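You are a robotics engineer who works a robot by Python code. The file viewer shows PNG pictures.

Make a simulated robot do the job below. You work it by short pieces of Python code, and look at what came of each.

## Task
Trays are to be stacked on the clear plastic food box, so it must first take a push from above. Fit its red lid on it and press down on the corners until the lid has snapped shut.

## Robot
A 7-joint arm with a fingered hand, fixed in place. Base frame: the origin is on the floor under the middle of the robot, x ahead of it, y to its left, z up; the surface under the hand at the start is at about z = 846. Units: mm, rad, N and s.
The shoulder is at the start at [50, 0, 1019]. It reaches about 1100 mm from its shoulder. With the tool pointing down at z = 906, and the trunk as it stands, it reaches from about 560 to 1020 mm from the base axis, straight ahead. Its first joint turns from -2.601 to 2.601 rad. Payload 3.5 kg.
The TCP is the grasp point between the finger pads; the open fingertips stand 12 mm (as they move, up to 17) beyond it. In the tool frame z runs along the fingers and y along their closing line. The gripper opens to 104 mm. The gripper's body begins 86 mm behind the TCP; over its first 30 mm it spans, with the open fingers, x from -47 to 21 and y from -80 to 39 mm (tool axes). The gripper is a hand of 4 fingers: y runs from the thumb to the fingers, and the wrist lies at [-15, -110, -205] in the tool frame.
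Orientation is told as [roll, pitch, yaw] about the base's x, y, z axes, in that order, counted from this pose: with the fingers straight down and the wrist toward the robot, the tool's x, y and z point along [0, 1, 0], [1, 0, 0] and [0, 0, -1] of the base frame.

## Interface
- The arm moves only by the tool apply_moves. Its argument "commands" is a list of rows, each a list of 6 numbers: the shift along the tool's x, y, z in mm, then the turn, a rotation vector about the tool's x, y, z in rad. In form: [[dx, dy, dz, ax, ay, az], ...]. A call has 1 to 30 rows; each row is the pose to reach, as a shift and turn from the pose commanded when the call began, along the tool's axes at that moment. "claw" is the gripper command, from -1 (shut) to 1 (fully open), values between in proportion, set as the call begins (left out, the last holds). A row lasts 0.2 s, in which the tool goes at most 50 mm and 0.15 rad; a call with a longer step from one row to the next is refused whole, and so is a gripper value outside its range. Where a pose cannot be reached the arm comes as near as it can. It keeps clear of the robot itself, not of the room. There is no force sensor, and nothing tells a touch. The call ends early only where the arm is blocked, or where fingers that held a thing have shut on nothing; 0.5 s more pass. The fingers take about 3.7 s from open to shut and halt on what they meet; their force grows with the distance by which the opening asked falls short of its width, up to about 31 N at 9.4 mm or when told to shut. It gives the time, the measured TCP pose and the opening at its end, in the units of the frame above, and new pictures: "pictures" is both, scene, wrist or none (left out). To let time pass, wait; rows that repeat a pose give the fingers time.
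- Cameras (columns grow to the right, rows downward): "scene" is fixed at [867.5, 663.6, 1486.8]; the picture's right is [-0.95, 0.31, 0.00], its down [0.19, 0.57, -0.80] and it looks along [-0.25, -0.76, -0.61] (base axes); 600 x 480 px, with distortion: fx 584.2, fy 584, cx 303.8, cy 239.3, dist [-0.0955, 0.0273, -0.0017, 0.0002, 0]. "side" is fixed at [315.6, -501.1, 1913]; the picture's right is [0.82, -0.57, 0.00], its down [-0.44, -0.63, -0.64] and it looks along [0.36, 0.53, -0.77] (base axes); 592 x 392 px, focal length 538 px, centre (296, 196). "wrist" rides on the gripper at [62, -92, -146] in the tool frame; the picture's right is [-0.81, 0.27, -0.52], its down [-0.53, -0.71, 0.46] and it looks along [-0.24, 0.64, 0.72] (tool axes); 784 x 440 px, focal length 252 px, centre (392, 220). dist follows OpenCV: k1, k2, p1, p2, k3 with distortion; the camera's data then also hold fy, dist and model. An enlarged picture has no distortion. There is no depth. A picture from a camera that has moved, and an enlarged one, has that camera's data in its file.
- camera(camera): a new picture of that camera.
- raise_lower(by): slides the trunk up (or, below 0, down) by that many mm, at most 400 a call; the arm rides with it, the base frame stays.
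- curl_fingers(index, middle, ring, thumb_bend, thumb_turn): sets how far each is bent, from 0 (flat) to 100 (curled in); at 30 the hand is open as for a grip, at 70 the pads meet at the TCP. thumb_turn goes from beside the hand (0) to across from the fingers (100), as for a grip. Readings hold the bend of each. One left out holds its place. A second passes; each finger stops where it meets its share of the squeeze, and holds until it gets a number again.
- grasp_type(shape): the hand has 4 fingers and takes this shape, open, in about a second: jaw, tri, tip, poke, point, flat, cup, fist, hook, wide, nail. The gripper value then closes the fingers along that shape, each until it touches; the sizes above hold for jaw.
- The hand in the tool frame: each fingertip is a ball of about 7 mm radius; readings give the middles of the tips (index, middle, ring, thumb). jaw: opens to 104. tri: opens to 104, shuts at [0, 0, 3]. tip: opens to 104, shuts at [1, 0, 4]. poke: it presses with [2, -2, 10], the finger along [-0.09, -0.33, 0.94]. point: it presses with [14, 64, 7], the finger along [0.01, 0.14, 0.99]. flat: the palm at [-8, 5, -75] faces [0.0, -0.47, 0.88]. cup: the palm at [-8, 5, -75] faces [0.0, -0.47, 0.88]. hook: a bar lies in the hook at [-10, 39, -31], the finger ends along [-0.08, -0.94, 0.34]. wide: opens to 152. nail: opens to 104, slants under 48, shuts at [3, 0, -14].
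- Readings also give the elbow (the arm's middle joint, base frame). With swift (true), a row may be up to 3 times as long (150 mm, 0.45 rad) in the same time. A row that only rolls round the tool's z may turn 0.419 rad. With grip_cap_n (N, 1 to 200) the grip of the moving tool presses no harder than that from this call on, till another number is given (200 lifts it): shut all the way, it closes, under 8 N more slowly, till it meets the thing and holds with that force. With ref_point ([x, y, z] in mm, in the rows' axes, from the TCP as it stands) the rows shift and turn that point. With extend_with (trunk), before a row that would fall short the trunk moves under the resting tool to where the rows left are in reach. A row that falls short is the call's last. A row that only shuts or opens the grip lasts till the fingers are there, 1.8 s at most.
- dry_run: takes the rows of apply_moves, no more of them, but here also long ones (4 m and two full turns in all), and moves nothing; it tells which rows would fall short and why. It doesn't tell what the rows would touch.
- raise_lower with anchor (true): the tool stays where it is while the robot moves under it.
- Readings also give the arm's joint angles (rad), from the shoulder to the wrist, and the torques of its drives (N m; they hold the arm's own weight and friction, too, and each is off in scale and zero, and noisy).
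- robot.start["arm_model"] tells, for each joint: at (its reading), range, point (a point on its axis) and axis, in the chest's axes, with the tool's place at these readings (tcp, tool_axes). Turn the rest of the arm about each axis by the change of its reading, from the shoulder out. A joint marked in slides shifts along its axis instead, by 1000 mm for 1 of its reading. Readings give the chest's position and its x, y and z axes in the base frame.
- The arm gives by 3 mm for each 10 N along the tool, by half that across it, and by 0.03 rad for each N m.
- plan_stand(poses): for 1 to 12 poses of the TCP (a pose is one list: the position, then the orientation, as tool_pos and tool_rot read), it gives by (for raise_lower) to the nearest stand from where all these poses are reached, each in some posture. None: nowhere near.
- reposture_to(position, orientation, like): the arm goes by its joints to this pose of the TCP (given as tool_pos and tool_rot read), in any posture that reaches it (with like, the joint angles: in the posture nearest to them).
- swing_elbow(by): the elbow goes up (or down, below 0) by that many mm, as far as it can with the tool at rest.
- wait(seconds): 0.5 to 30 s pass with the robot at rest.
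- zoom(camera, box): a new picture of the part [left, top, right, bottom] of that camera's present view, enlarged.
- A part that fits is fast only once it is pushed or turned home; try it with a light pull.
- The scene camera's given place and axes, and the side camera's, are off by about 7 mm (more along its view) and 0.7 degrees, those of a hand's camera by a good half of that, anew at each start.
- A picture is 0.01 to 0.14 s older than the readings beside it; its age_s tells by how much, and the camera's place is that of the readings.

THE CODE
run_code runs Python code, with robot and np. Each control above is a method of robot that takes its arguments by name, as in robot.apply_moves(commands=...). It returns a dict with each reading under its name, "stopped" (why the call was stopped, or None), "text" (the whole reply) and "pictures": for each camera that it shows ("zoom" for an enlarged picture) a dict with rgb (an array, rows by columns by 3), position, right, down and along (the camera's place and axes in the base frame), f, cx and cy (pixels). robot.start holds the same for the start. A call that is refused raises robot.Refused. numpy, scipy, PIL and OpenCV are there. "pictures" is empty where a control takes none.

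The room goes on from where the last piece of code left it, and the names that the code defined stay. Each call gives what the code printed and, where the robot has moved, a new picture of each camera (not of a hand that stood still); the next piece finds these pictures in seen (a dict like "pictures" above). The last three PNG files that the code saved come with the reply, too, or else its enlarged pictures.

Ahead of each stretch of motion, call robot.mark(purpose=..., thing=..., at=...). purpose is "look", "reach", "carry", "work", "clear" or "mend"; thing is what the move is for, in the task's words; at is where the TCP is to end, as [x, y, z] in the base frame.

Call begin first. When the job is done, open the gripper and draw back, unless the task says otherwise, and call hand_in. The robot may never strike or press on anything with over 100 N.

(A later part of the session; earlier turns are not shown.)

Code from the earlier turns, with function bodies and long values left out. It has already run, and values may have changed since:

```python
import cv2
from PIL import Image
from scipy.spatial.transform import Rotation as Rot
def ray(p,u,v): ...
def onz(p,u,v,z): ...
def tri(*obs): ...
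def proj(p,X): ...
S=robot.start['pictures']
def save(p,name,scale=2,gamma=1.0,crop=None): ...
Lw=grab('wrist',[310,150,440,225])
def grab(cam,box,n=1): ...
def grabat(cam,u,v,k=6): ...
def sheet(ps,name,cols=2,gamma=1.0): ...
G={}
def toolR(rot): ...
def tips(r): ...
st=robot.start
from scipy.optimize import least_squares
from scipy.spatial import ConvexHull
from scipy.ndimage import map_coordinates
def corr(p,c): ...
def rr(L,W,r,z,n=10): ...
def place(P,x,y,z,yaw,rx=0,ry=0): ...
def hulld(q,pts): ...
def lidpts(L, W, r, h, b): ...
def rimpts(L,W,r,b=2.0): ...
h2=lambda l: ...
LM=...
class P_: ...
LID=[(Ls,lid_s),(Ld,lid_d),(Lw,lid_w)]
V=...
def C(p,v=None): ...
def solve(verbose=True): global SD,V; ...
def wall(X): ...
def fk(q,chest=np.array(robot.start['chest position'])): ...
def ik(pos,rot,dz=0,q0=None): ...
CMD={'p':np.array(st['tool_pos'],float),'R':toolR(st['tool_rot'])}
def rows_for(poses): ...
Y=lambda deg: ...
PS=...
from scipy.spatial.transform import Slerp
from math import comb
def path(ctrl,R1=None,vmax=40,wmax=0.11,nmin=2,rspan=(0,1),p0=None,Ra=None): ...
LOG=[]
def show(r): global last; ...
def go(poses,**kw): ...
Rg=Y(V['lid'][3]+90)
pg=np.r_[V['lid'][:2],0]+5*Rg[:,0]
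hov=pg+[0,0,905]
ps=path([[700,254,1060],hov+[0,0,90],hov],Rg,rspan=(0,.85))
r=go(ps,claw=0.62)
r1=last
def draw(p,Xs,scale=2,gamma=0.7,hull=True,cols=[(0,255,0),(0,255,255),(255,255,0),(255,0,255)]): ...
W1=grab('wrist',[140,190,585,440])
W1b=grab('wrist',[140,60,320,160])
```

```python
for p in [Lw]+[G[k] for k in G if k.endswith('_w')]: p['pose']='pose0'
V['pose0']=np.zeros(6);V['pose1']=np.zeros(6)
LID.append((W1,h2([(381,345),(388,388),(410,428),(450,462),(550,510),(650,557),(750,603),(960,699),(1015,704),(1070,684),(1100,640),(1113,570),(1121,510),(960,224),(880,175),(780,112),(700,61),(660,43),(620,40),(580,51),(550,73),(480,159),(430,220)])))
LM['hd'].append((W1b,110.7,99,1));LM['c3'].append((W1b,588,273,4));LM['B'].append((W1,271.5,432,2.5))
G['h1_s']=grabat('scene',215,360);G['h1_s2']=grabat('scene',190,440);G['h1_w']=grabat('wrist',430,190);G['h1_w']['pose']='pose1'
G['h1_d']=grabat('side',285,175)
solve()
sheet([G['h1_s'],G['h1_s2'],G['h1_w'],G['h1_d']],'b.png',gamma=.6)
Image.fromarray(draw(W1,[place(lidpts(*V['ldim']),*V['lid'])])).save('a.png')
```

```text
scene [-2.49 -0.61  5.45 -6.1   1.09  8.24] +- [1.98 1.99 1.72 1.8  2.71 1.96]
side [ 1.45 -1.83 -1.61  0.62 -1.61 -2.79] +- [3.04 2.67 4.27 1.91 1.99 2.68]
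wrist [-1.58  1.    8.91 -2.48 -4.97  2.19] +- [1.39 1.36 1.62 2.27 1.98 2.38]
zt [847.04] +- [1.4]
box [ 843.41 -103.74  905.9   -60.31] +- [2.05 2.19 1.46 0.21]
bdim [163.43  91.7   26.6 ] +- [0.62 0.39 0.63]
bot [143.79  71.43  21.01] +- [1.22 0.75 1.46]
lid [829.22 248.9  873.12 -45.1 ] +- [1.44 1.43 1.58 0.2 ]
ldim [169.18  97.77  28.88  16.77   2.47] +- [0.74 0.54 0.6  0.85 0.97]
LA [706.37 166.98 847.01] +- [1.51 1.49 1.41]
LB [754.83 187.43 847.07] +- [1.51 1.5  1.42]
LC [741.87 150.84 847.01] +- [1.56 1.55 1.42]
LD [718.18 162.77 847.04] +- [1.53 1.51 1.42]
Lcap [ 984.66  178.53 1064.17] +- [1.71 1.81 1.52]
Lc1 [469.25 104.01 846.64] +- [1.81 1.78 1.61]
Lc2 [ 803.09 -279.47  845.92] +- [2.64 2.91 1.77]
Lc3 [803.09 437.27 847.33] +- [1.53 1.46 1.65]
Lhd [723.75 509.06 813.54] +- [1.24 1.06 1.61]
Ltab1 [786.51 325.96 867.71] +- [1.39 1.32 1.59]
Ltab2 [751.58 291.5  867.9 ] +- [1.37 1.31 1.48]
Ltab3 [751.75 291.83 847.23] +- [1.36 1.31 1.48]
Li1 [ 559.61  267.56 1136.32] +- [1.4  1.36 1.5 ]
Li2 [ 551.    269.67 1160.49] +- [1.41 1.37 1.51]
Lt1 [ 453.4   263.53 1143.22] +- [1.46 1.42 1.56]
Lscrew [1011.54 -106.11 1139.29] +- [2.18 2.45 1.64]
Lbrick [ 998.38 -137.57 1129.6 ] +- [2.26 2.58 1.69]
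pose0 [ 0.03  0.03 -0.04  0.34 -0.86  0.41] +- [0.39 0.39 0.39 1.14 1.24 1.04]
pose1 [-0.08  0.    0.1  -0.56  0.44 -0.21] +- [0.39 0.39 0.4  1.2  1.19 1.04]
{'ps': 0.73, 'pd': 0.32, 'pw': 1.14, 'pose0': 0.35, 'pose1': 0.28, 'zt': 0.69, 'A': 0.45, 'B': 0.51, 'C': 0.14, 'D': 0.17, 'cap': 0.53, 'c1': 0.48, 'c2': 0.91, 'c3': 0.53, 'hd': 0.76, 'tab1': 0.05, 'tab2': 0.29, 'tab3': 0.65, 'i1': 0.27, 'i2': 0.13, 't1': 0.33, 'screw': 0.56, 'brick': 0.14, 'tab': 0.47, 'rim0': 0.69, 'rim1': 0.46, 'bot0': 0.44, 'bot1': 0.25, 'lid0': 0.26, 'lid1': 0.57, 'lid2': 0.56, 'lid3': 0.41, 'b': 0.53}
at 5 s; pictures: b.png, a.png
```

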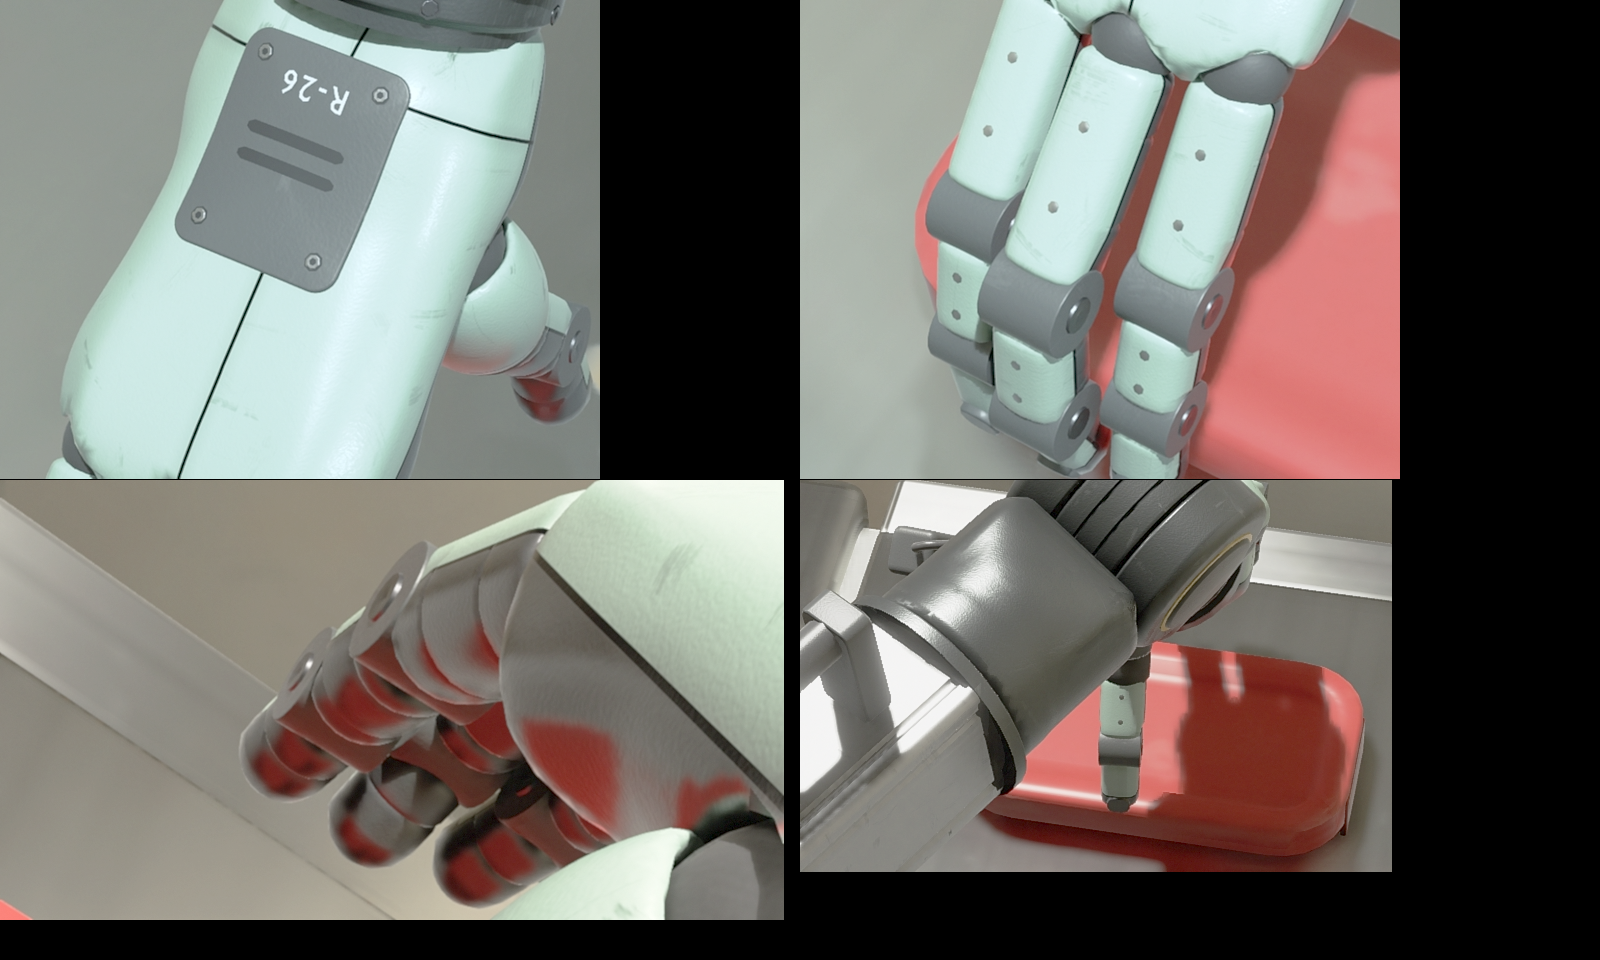

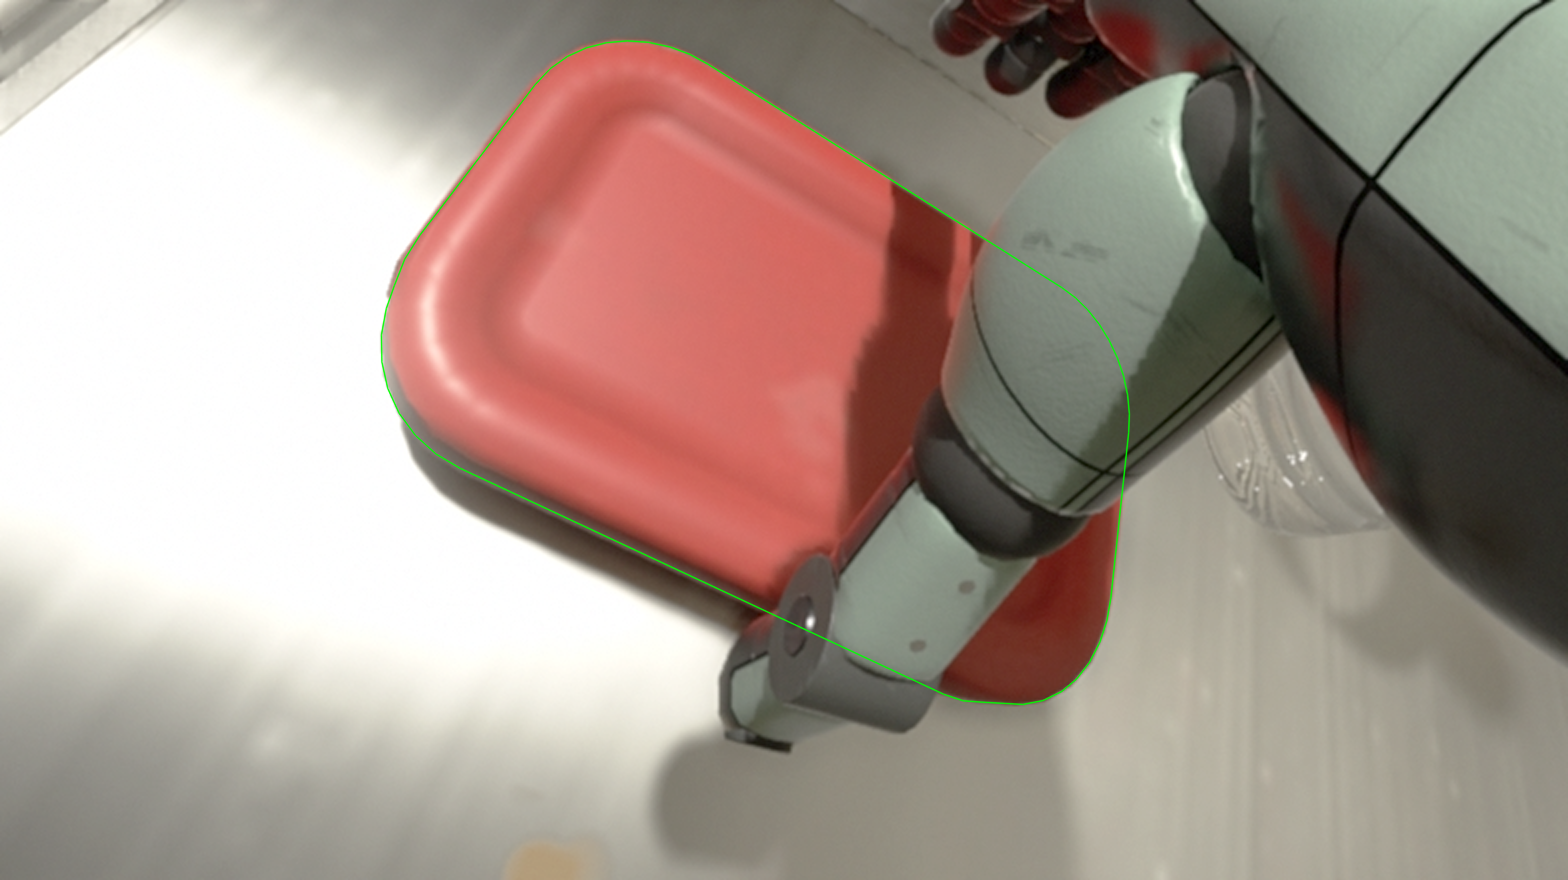

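```python
Rg=Y(V['lid'][3]+90+0.1)
pg=np.r_[V['lid'][:2],866.2]+4*Rg[:,0]-[0.7,-0.3,0]
robot.mark(purpose='reach',thing='red lid',at=[float(x) for x in pg])
r=go(path([pg+[0,0,20],pg],Rg,vmax=14))
r=go([(pg,Rg)],claw=-1,grip_cap_n=12)
```

```text
stopped None
time_s 6.5
tool_pos [827.4, 250.0, 865.8]
tool_rot [0.0, 0.0, 0.782]
grip_width 121.8
bend [26.0, 25.0, 24.0, 2.0, 98.0]
fingertips [[6.3, 68.0, -3.4], [-10.9, 67.7, -2.2], [-27.4, 68.0, -6.0], [0.8, -69.7, -3.2]]
joint angles [-0.223, 1.644, 0.164, 0.164, 0.368, -1.105, -0.635]
joint torques [0.71, 19.41, 0.36, 0.97, 0.72, 0.56, 0.53]
chest position [-0.8, 1.3, 1018.2]
meas-cmd [ 1.71 -2.03 -0.4 ] mrad [ 0.    0.   -3.47]
stopped None
time_s 8.5
tool_pos [826.4, 251.2, 867.2]
tool_rot [0.002, -0.002, 0.782]
grip_width 98.5
bend [34.0, 36.0, 36.0, 34.0, 97.0]
fingertips [[6.9, 53.6, 4.2], [-11.0, 50.5, 3.8], [-27.3, 51.4, -0.2], [1.2, -58.8, 1.6]]
joint angles [-0.223, 1.646, 0.164, 0.164, 0.37, -1.105, -0.637]
joint torques [1.23, 17.86, 0.87, 0.49, 0.46, 0.22, 0.52]
chest position [-0.9, 1.3, 1018.2]
meas-cmd [ 0.71 -0.83  1.  ] mrad [ 2.83 -0.   -3.47]
at 8 s; pictures: scene, wrist, side
```

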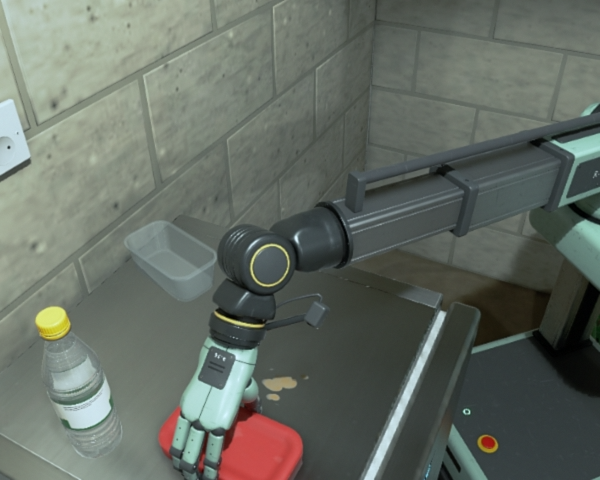

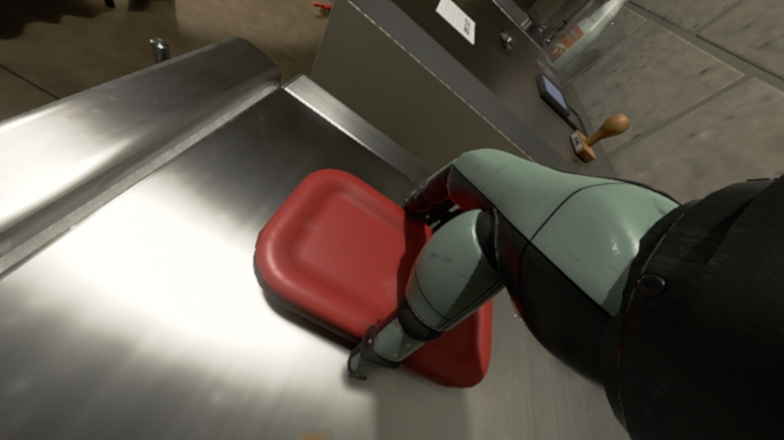

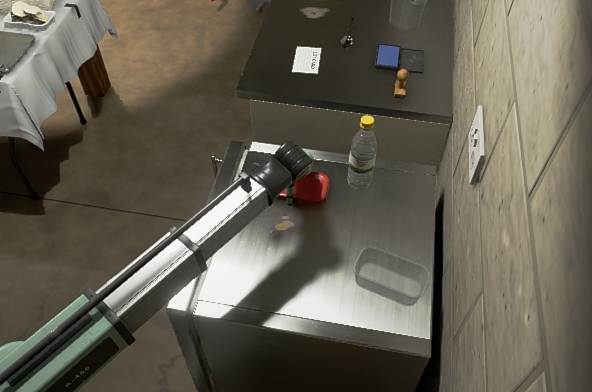

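```python
r2=last
W2=grab('wrist',[130,150,645,440]);W2['pose']='pose2'
W2b=grab('wrist',[140,25,320,125]);W2b['pose']='pose2'
S2=grab('scene',[150,370,310,480]);D2=grabat('side',298,185);G['h2_s']=grabat('scene',218,370)
def redness(im):
    a=im.astype(float)+4; return (a[...,0]-0.5*(a[...,1]+a[...,2]))/(a.sum(2))
def rededge(p,X,rad=12,step=10,lo=0.07,hi=0.2):
    q=proj(C(p),X);q=q[ConvexHull(q).vertices];q=np.vstack([q,q[:1]]);c=q.mean(0)
    s=np.r_[0,np.cumsum(np.linalg.norm(np.diff(q,axis=0),axis=1))]
    im=cv2.GaussianBlur(p['rgb'].astype(np.float32),(0,0),0.7);Rm=redness(im);H,W=Rm.shape;out=[]
    at=lambda t:np.array([np.interp(t%s[-1],s,q[:,0]),np.interp(t%s[-1],s,q[:,1])])
    for t in np.arange(0,s[-1],step):
        a=at(t);d=at(t+2)-at(t-2);n=np.array([d[1],-d[0]]);n/=np.linalg.norm(n)
        if n@(a-c)<0:n=-n
        k=np.arange(-rad-4,rad+4.01,.25);L=a+k[:,None]*n
        if L.min()<1 or L[:,0].max()>W-2 or L[:,1].max()>H-2: continue
        v=map_coordinates(Rm,L[:,::-1].T,order=1)
        if v[:8].mean()<hi or v[-8:].mean()>lo: continue
        i=np.where(v>(lo+hi)/2)[0].max()
        if i<14 or i>len(k)-15: continue
        col=np.stack([map_coordinates(im[...,j],L[:,::-1].T,order=1) for j in range(3)],1)
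        A,B=col[i-14],col[i+12];w=np.clip((col[i-14:i+13]-B)@(A-B)/((A-B)@(A-B)),0,1)
        out.append(a+n*(k[i-14]+.25*(w.sum()-.5)))
    return np.array(out).reshape(-1,2)
def fitlid(pics,x0,rads=(25,10,5),prior=None,**kw):
    P=lidpts(*V['ldim']);x=np.array(x0,float)
    for rad in rads:
        E=[rededge(p,place(P,*x),rad,**kw) for p in pics];Cs=[C(p) for p in pics]
        f=lambda x:np.concatenate([hulld(proj(c,place(P,*x)),e) for c,e in zip(Cs,E) if len(e)]+([(x-np.array(x0))/prior] if prior is not None else []))
        s=least_squares(f,x,loss='cauchy',f_scale=1.0 if rad<20 else 3);x=s.x
    print('lid',x,'+-',np.sqrt(np.diag(np.linalg.pinv(s.jac.T@s.jac))),'n',[len(e) for e in E],'med',np.median(abs(s.fun)).round(2))
    return x,E
def lidT(x): return np.array(x[:3]),Rot.from_euler('xyz',[x[4],x[5],x[3]],degrees=True).as_matrix()
x0=np.r_[V['lid']+[-2,-2,0,0],0,0]
xa,E=fitlid([W2],x0);xb,E=fitlid([S2,D2],x0);x2,E2=fitlid([W2,S2,D2],x0)
X=place(lidpts(*V['ldim']),*x2)
for p,n in ((W2,'a'),(S2,'b'),(D2,'c')): Image.fromarray(draw(p,[X])).save(n+'.png')
```

```text
lid [829.04 251.66 870.88 -48.61  -1.83  -1.56] +- [0.25 0.3  0.32 0.26 0.5  0.44] n [67] med 0.57
lid [826.51 244.08 869.2  -43.35   6.89  -0.56] +- [0.14 0.17 0.22 0.18 0.45 0.22] n [68, 28] med 1.04
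lid [829.15 249.45 875.26 -47.37   0.48   2.32] +- [0.11 0.15 0.17 0.11 0.35 0.16] n [52, 65, 19] med 0.81
at 8 s; pictures: a.png, b.png, c.png
```

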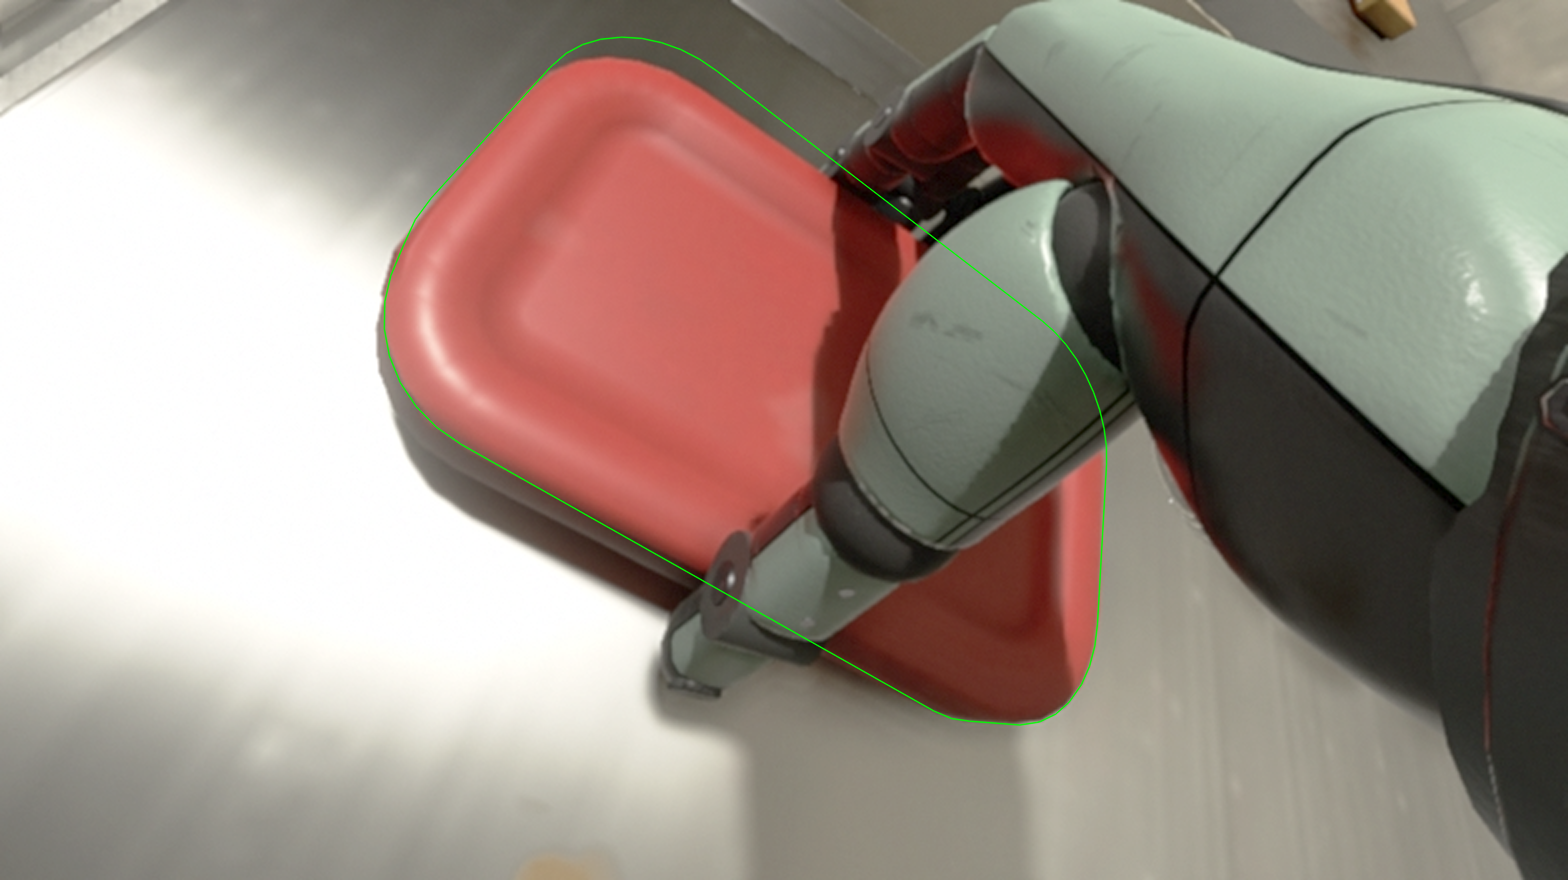

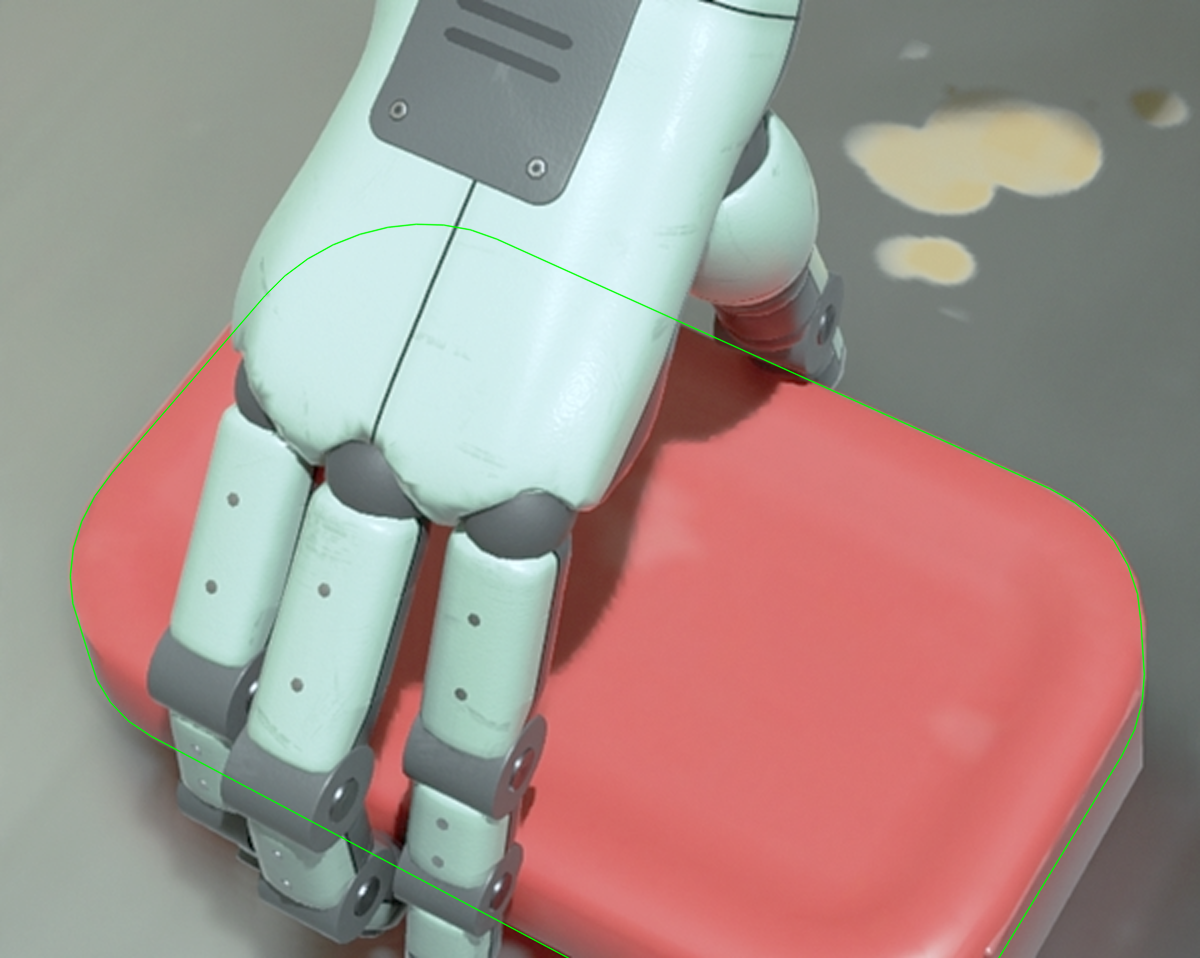

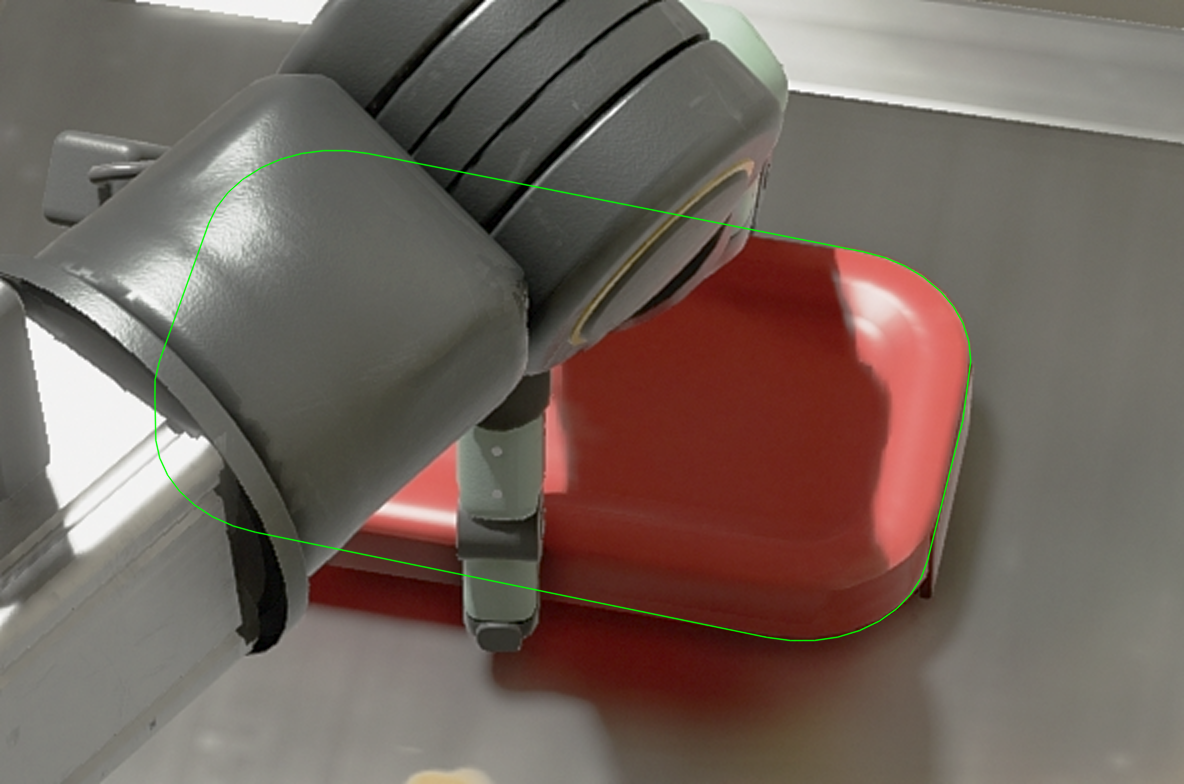

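```python
V['pose2']=np.zeros(6)
V['lidB']=np.r_[V['lid'],0,0]
LIDS={'lidB':[(W2,h2([(376,340),(380,372),(394,409),(420,445),(450,467),(550,521),(660,581),(850,673),(950,718),(1015,724),(1060,707),(1088,670),(1098,620),(1102,540),(1105,470),(820,169),(750,123),(685,81),(650,64),(610,57),(575,61),(545,78),(490,139),(440,195)])),
 (S2,h2([(228,326),(160,409),(100,484),(78,525),(70,580),(92,680),(115,713),(150,738),(850,398),(950,444),(1040,486),(1085,511),(1118,546),(1137,585),(1144,625)])),
 (D2,h2([(760,236),(850,251),(900,264),(940,290),(965,328),(905,608),(865,632),(815,641),(770,638),(650,618),(550,601),(450,584),(340,566)]))]}
def ex_lids(v):
    R={};P=lidpts(*v['ldim'])
    for k,obs in LIDS.items():
        X=place(P,*v[k])
        for i,(p,q) in enumerate(obs): R[k+str(i)]=hulld(proj(C(p,v),X),q)/1.5
    R['lidBprior']=np.array([(v['lidB'][2]-v['lid'][2])/.3,v['lidB'][4]/.5,v['lidB'][5]/.3])
    return R
EXTRA=[ex_lids]
LM['B'].append((W2,274,438,3))
solve()
X=place(lidpts(*V['ldim']),*V['lidB'])
Image.fromarray(draw(W2,[X])).save('a.png');save(W2b,'b.png',1,.7);save(G['h2_s'],'c.png',1,.7)
print(proj(C(W2b),V['Lhd']))
```

```text
scene [-2.21 -0.9   5.36 -6.01  1.17  7.89] +- [1.92 1.96 1.6  1.77 2.67 1.93]
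side [ 1.45 -1.36 -2.66  0.64 -1.82 -3.12] +- [3.02 2.63 4.07 1.87 1.96 2.63]
wrist [-1.37  1.02  8.25 -3.49 -5.3   1.83] +- [1.36 1.33 1.52 2.2  1.95 2.36]
zt [846.95] +- [1.38]
box [ 843.02 -104.17  905.85  -60.29] +- [2.01 2.12 1.44 0.21]
bdim [163.51  91.77  26.63] +- [0.6  0.38 0.62]
bot [143.85  71.43  20.99] +- [1.21 0.74 1.46]
lid [828.75 248.64 872.93 -45.11] +- [1.39 1.38 1.54 0.2 ]
ldim [169.67  98.1   29.32  16.56   2.6 ] +- [0.64 0.47 0.5  0.77 0.92]
LA [705.82 166.64 846.92] +- [1.45 1.44 1.39]
LB [754.32 187.23 846.97] +- [1.46 1.44 1.39]
LC [741.35 150.5  846.92] +- [1.5  1.5  1.39]
LD [717.63 162.43 846.95] +- [1.47 1.46 1.39]
Lcap [ 984.31  178.33 1064.18] +- [1.65 1.75 1.5 ]
Lc1 [468.52 103.53 846.56] +- [1.73 1.73 1.59]
Lc2 [ 802.71 -280.02  845.84] +- [2.61 2.82 1.75]
Lc3 [802.51 437.15 847.23] +- [1.48 1.41 1.63]
Lhd [723.07 508.96 813.48] +- [1.15 1.01 1.58]
Ltab1 [786.   325.76 867.63] +- [1.33 1.27 1.57]
Ltab2 [751.04 291.28 867.83] +- [1.3  1.26 1.46]
Ltab3 [751.21 291.6  847.14] +- [1.3  1.26 1.46]
Li1 [ 559.21  267.45 1136.65] +- [1.34 1.34 1.47]
Li2 [ 550.62  269.57 1160.84] +- [1.35 1.34 1.47]
Lt1 [ 452.94  263.37 1143.55] +- [1.4  1.39 1.53]
Lscrew [1011.3  -106.44 1139.35] +- [2.14 2.37 1.62]
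Lbrick [ 998.14 -137.94 1129.66] +- [2.23 2.5  1.67]
pose0 [ 0.02  0.03 -0.04  0.39 -0.78  0.36] +- [0.39 0.39 0.39 1.15 1.22 1.02]
pose1 [-0.38  0.02  0.17 -0.55 -0.04 -0.03] +- [0.38 0.34 0.35 1.14 1.11 1.02]
pose2 [ 0.3  -0.03 -0.07 -0.13  0.39 -0.16] +- [0.37 0.34 0.35 1.14 1.17 1.18]
lidB [828.11 248.11 872.72 -45.97   0.24   0.21] +- [1.38 1.37 1.54 0.24 0.32 0.21]
{'ps': 0.7, 'pd': 0.33, 'pw': 1.12, 'pose0': 0.33, 'pose1': 0.47, 'pose2': 0.35, 'zt': 0.63, 'A': 0.46, 'B': 0.72, 'C': 0.15, 'D': 0.19, 'cap': 0.52, 'c1': 0.5, 'c2': 0.91, 'c3': 0.52, 'hd': 0.82, 'tab1': 0.09, 'tab2': 0.26, 'tab3': 0.64, 'i1': 0.26, 'i2': 0.15, 't1': 0.33, 'screw': 0.56, 'brick': 0.14, 'tab': 0.46, 'rim0': 0.69, 'rim1': 0.46, 'bot0': 0.44, 'bot1': 0.25, 'lid0': 0.27, 'lid1': 0.58, 'lid2': 0.58, 'lid3': 0.45, 'b': 0.4, 'lidB0': 0.66, 'lidB1': 0.33, 'lidB2': 0.37, 'lidBprior': 0.64}
[[76.95 74.08]]
at 8 s; pictures: a.png, b.png, c.png
```

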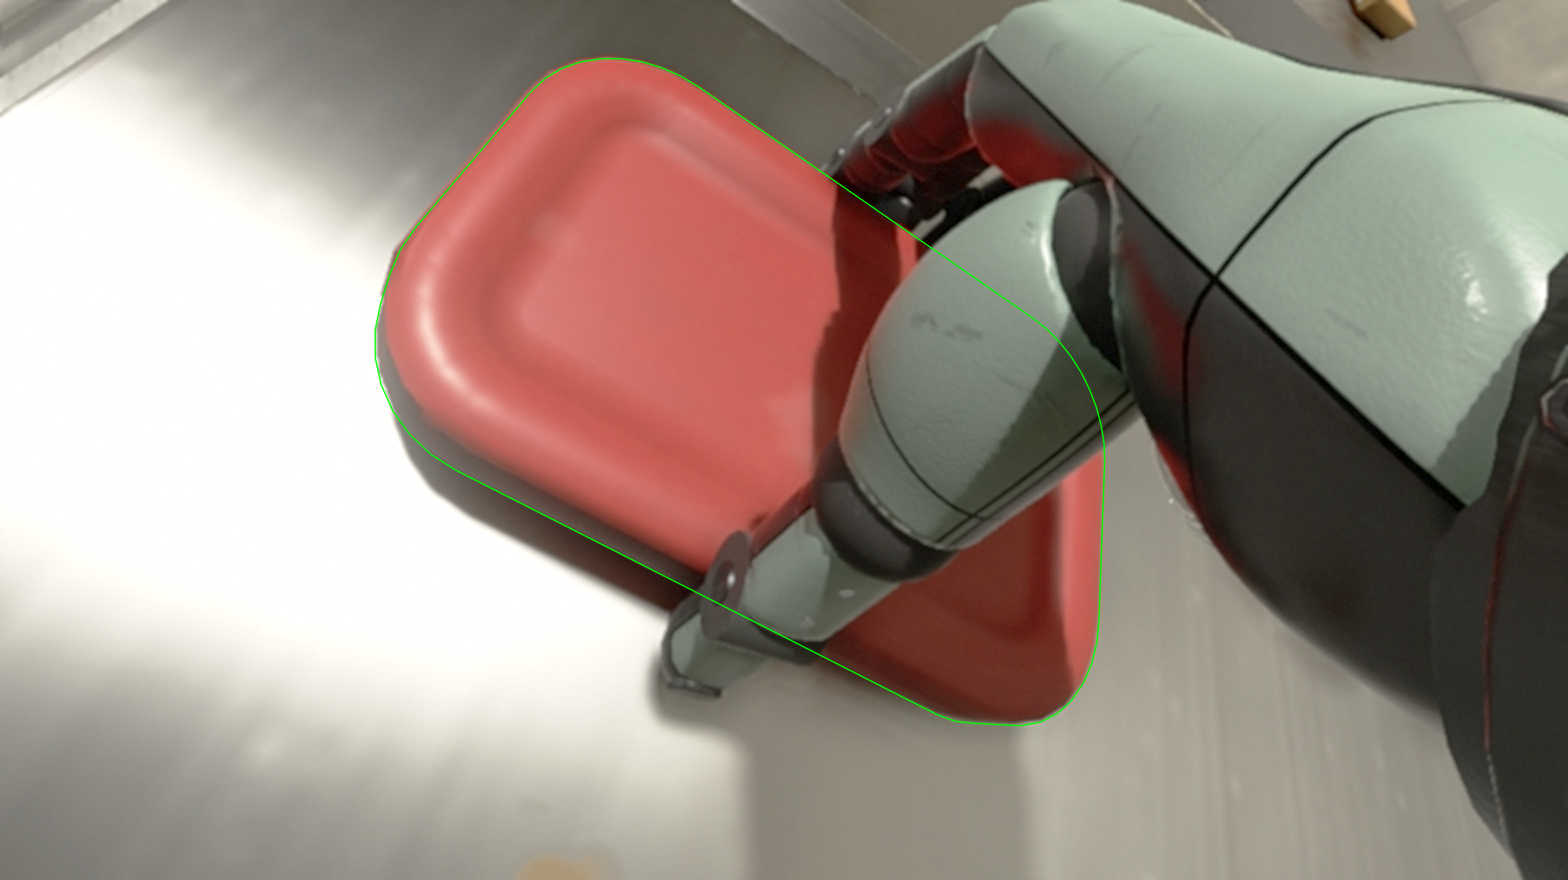

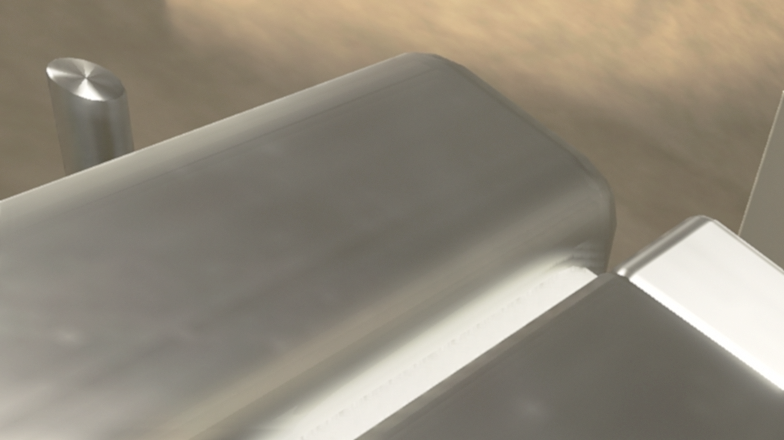

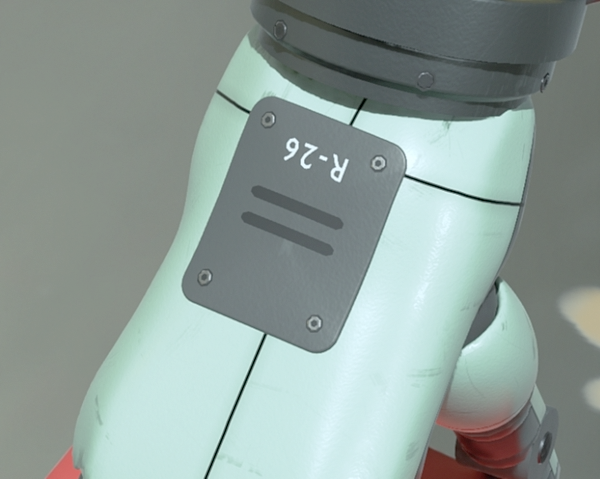

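```python
LM['hd'].append((W2b,85.5,79,1.2));solve(False)
print(V['box'],V['lidB'],V['wrist'])
def target_for(xl,goal):
    # commanded pose that takes the lid from pose xl to pose goal
    pl,Rl=lidT(xl);pt,Rt=lidT(goal);dR=Rt@Rl.T
    return pt+dR@(CMD['p']-pl),dR@CMD['R']
b=V['box']
xl=V['lidB'].copy();xl[4:]=0
pt,Rt=target_for(xl,[b[0],b[1],b[2]+26+12,b[3],0,0])
ps=path([CMD['p']+[0,0,110],[805,140,1005],pt+[0,0,70],pt],Rt,vmax=38,rspan=(.1,.9))
print(pt,len(ps));print(np.array([p for p,_ in ps]))
robot.mark(purpose='carry',thing='red lid',at=[float(pt[0]),float(pt[1]),908.0])
r=go(ps)
```

```text
[ 843.28 -104.26  905.77  -60.29] [828.26 248.14 872.63 -45.91   0.33   0.21] [-1.18  1.08  8.32 -3.11 -5.6   1.56]
[841.75 -99.85 937.34] 17
[[825.63 251.72 875.37]
 [825.34 249.81 889.87]
 [824.59 243.97 908.75]
 [823.38 231.25 929.62]
 [822.13 210.27 948.96]
 [821.37 182.36 964.47]
 [821.42 149.84 975.8 ]
 [822.34 114.68 983.37]
 [824.06  78.48 987.67]
 [826.43  42.6  989.08]
 [829.26   8.27 987.85]
 [832.33 -23.35 984.13]
 [835.4  -51.14 977.97]
 [838.19 -73.91 969.33]
 [840.35 -90.14 958.3 ]
 [841.51 -98.26 946.33]
 [841.75 -99.85 937.34]]
stopped None
time_s 12.6
tool_pos [840.6, -102.1, 936.4]
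tool_rot [-0.005, 0.002, 0.533]
grip_width 99.8
bend [33.0, 37.0, 37.0, 34.0, 97.0]
fingertips [[5.8, 54.9, 3.4], [-11.3, 49.4, 4.3], [-27.3, 51.4, -0.2], [0.7, -60.3, 2.4]]
joint angles [0.237, 1.742, 0.168, 0.168, 0.449, -1.276, -0.801]
joint torques [0.22, 19.83, 4.82, 3.62, 0.78, 0.42, 0.59]
chest position [0.0, -0.7, 1018.2]
meas-cmd [-1.15 -2.25 -0.94] mrad [-5.32 -0.82 -1.53]
at 13 s; pictures: scene, wrist, side
```

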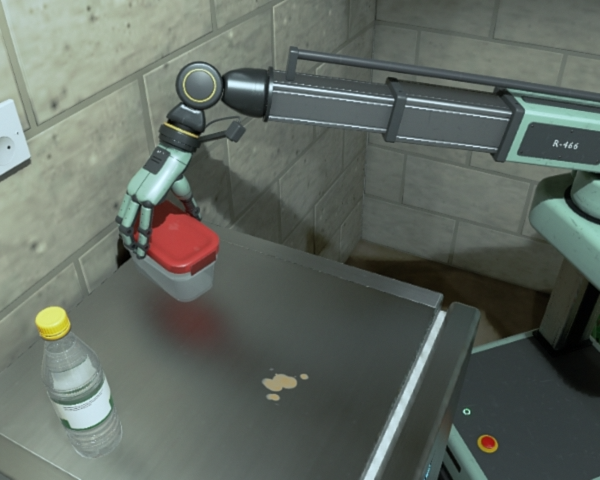

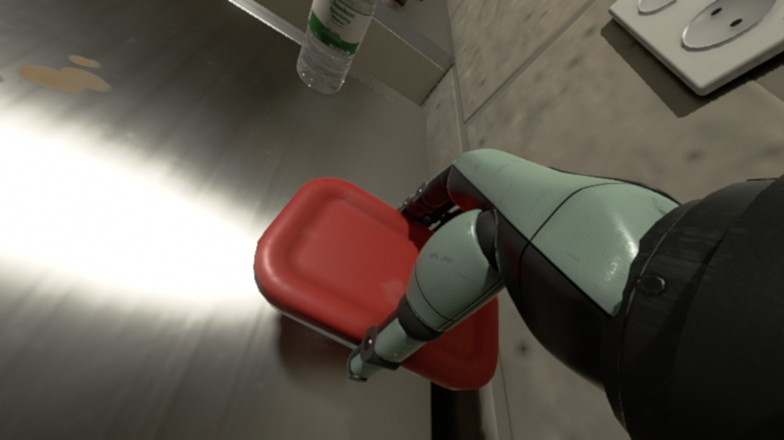

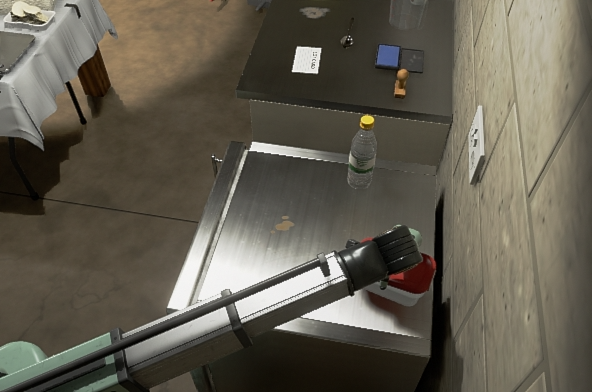

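```python
r3=last
W3=grab('wrist',[130,150,645,440]);W3['pose']='pose3'
S3=grab('scene',[110,190,240,305]);D3=grab('side',[342,243,440,308])
G['h3_s']=grabat('scene',160,160)
W3b=grab('wrist',[0,35,131,108]);W3b['pose']='pose3'
W3c=grab('wrist',[590,0,784,125]);W3c['pose']='pose3'
xp=[b[0]-1,b[1]-2,b[2]+37,b[3],0,0]
save(W3,'a.png',2,.6);save(S3,'b.png',2,.6);save(D3,'c.png',2,.6)
```

```text
at 13 s; pictures: a.png, b.png, c.png
```

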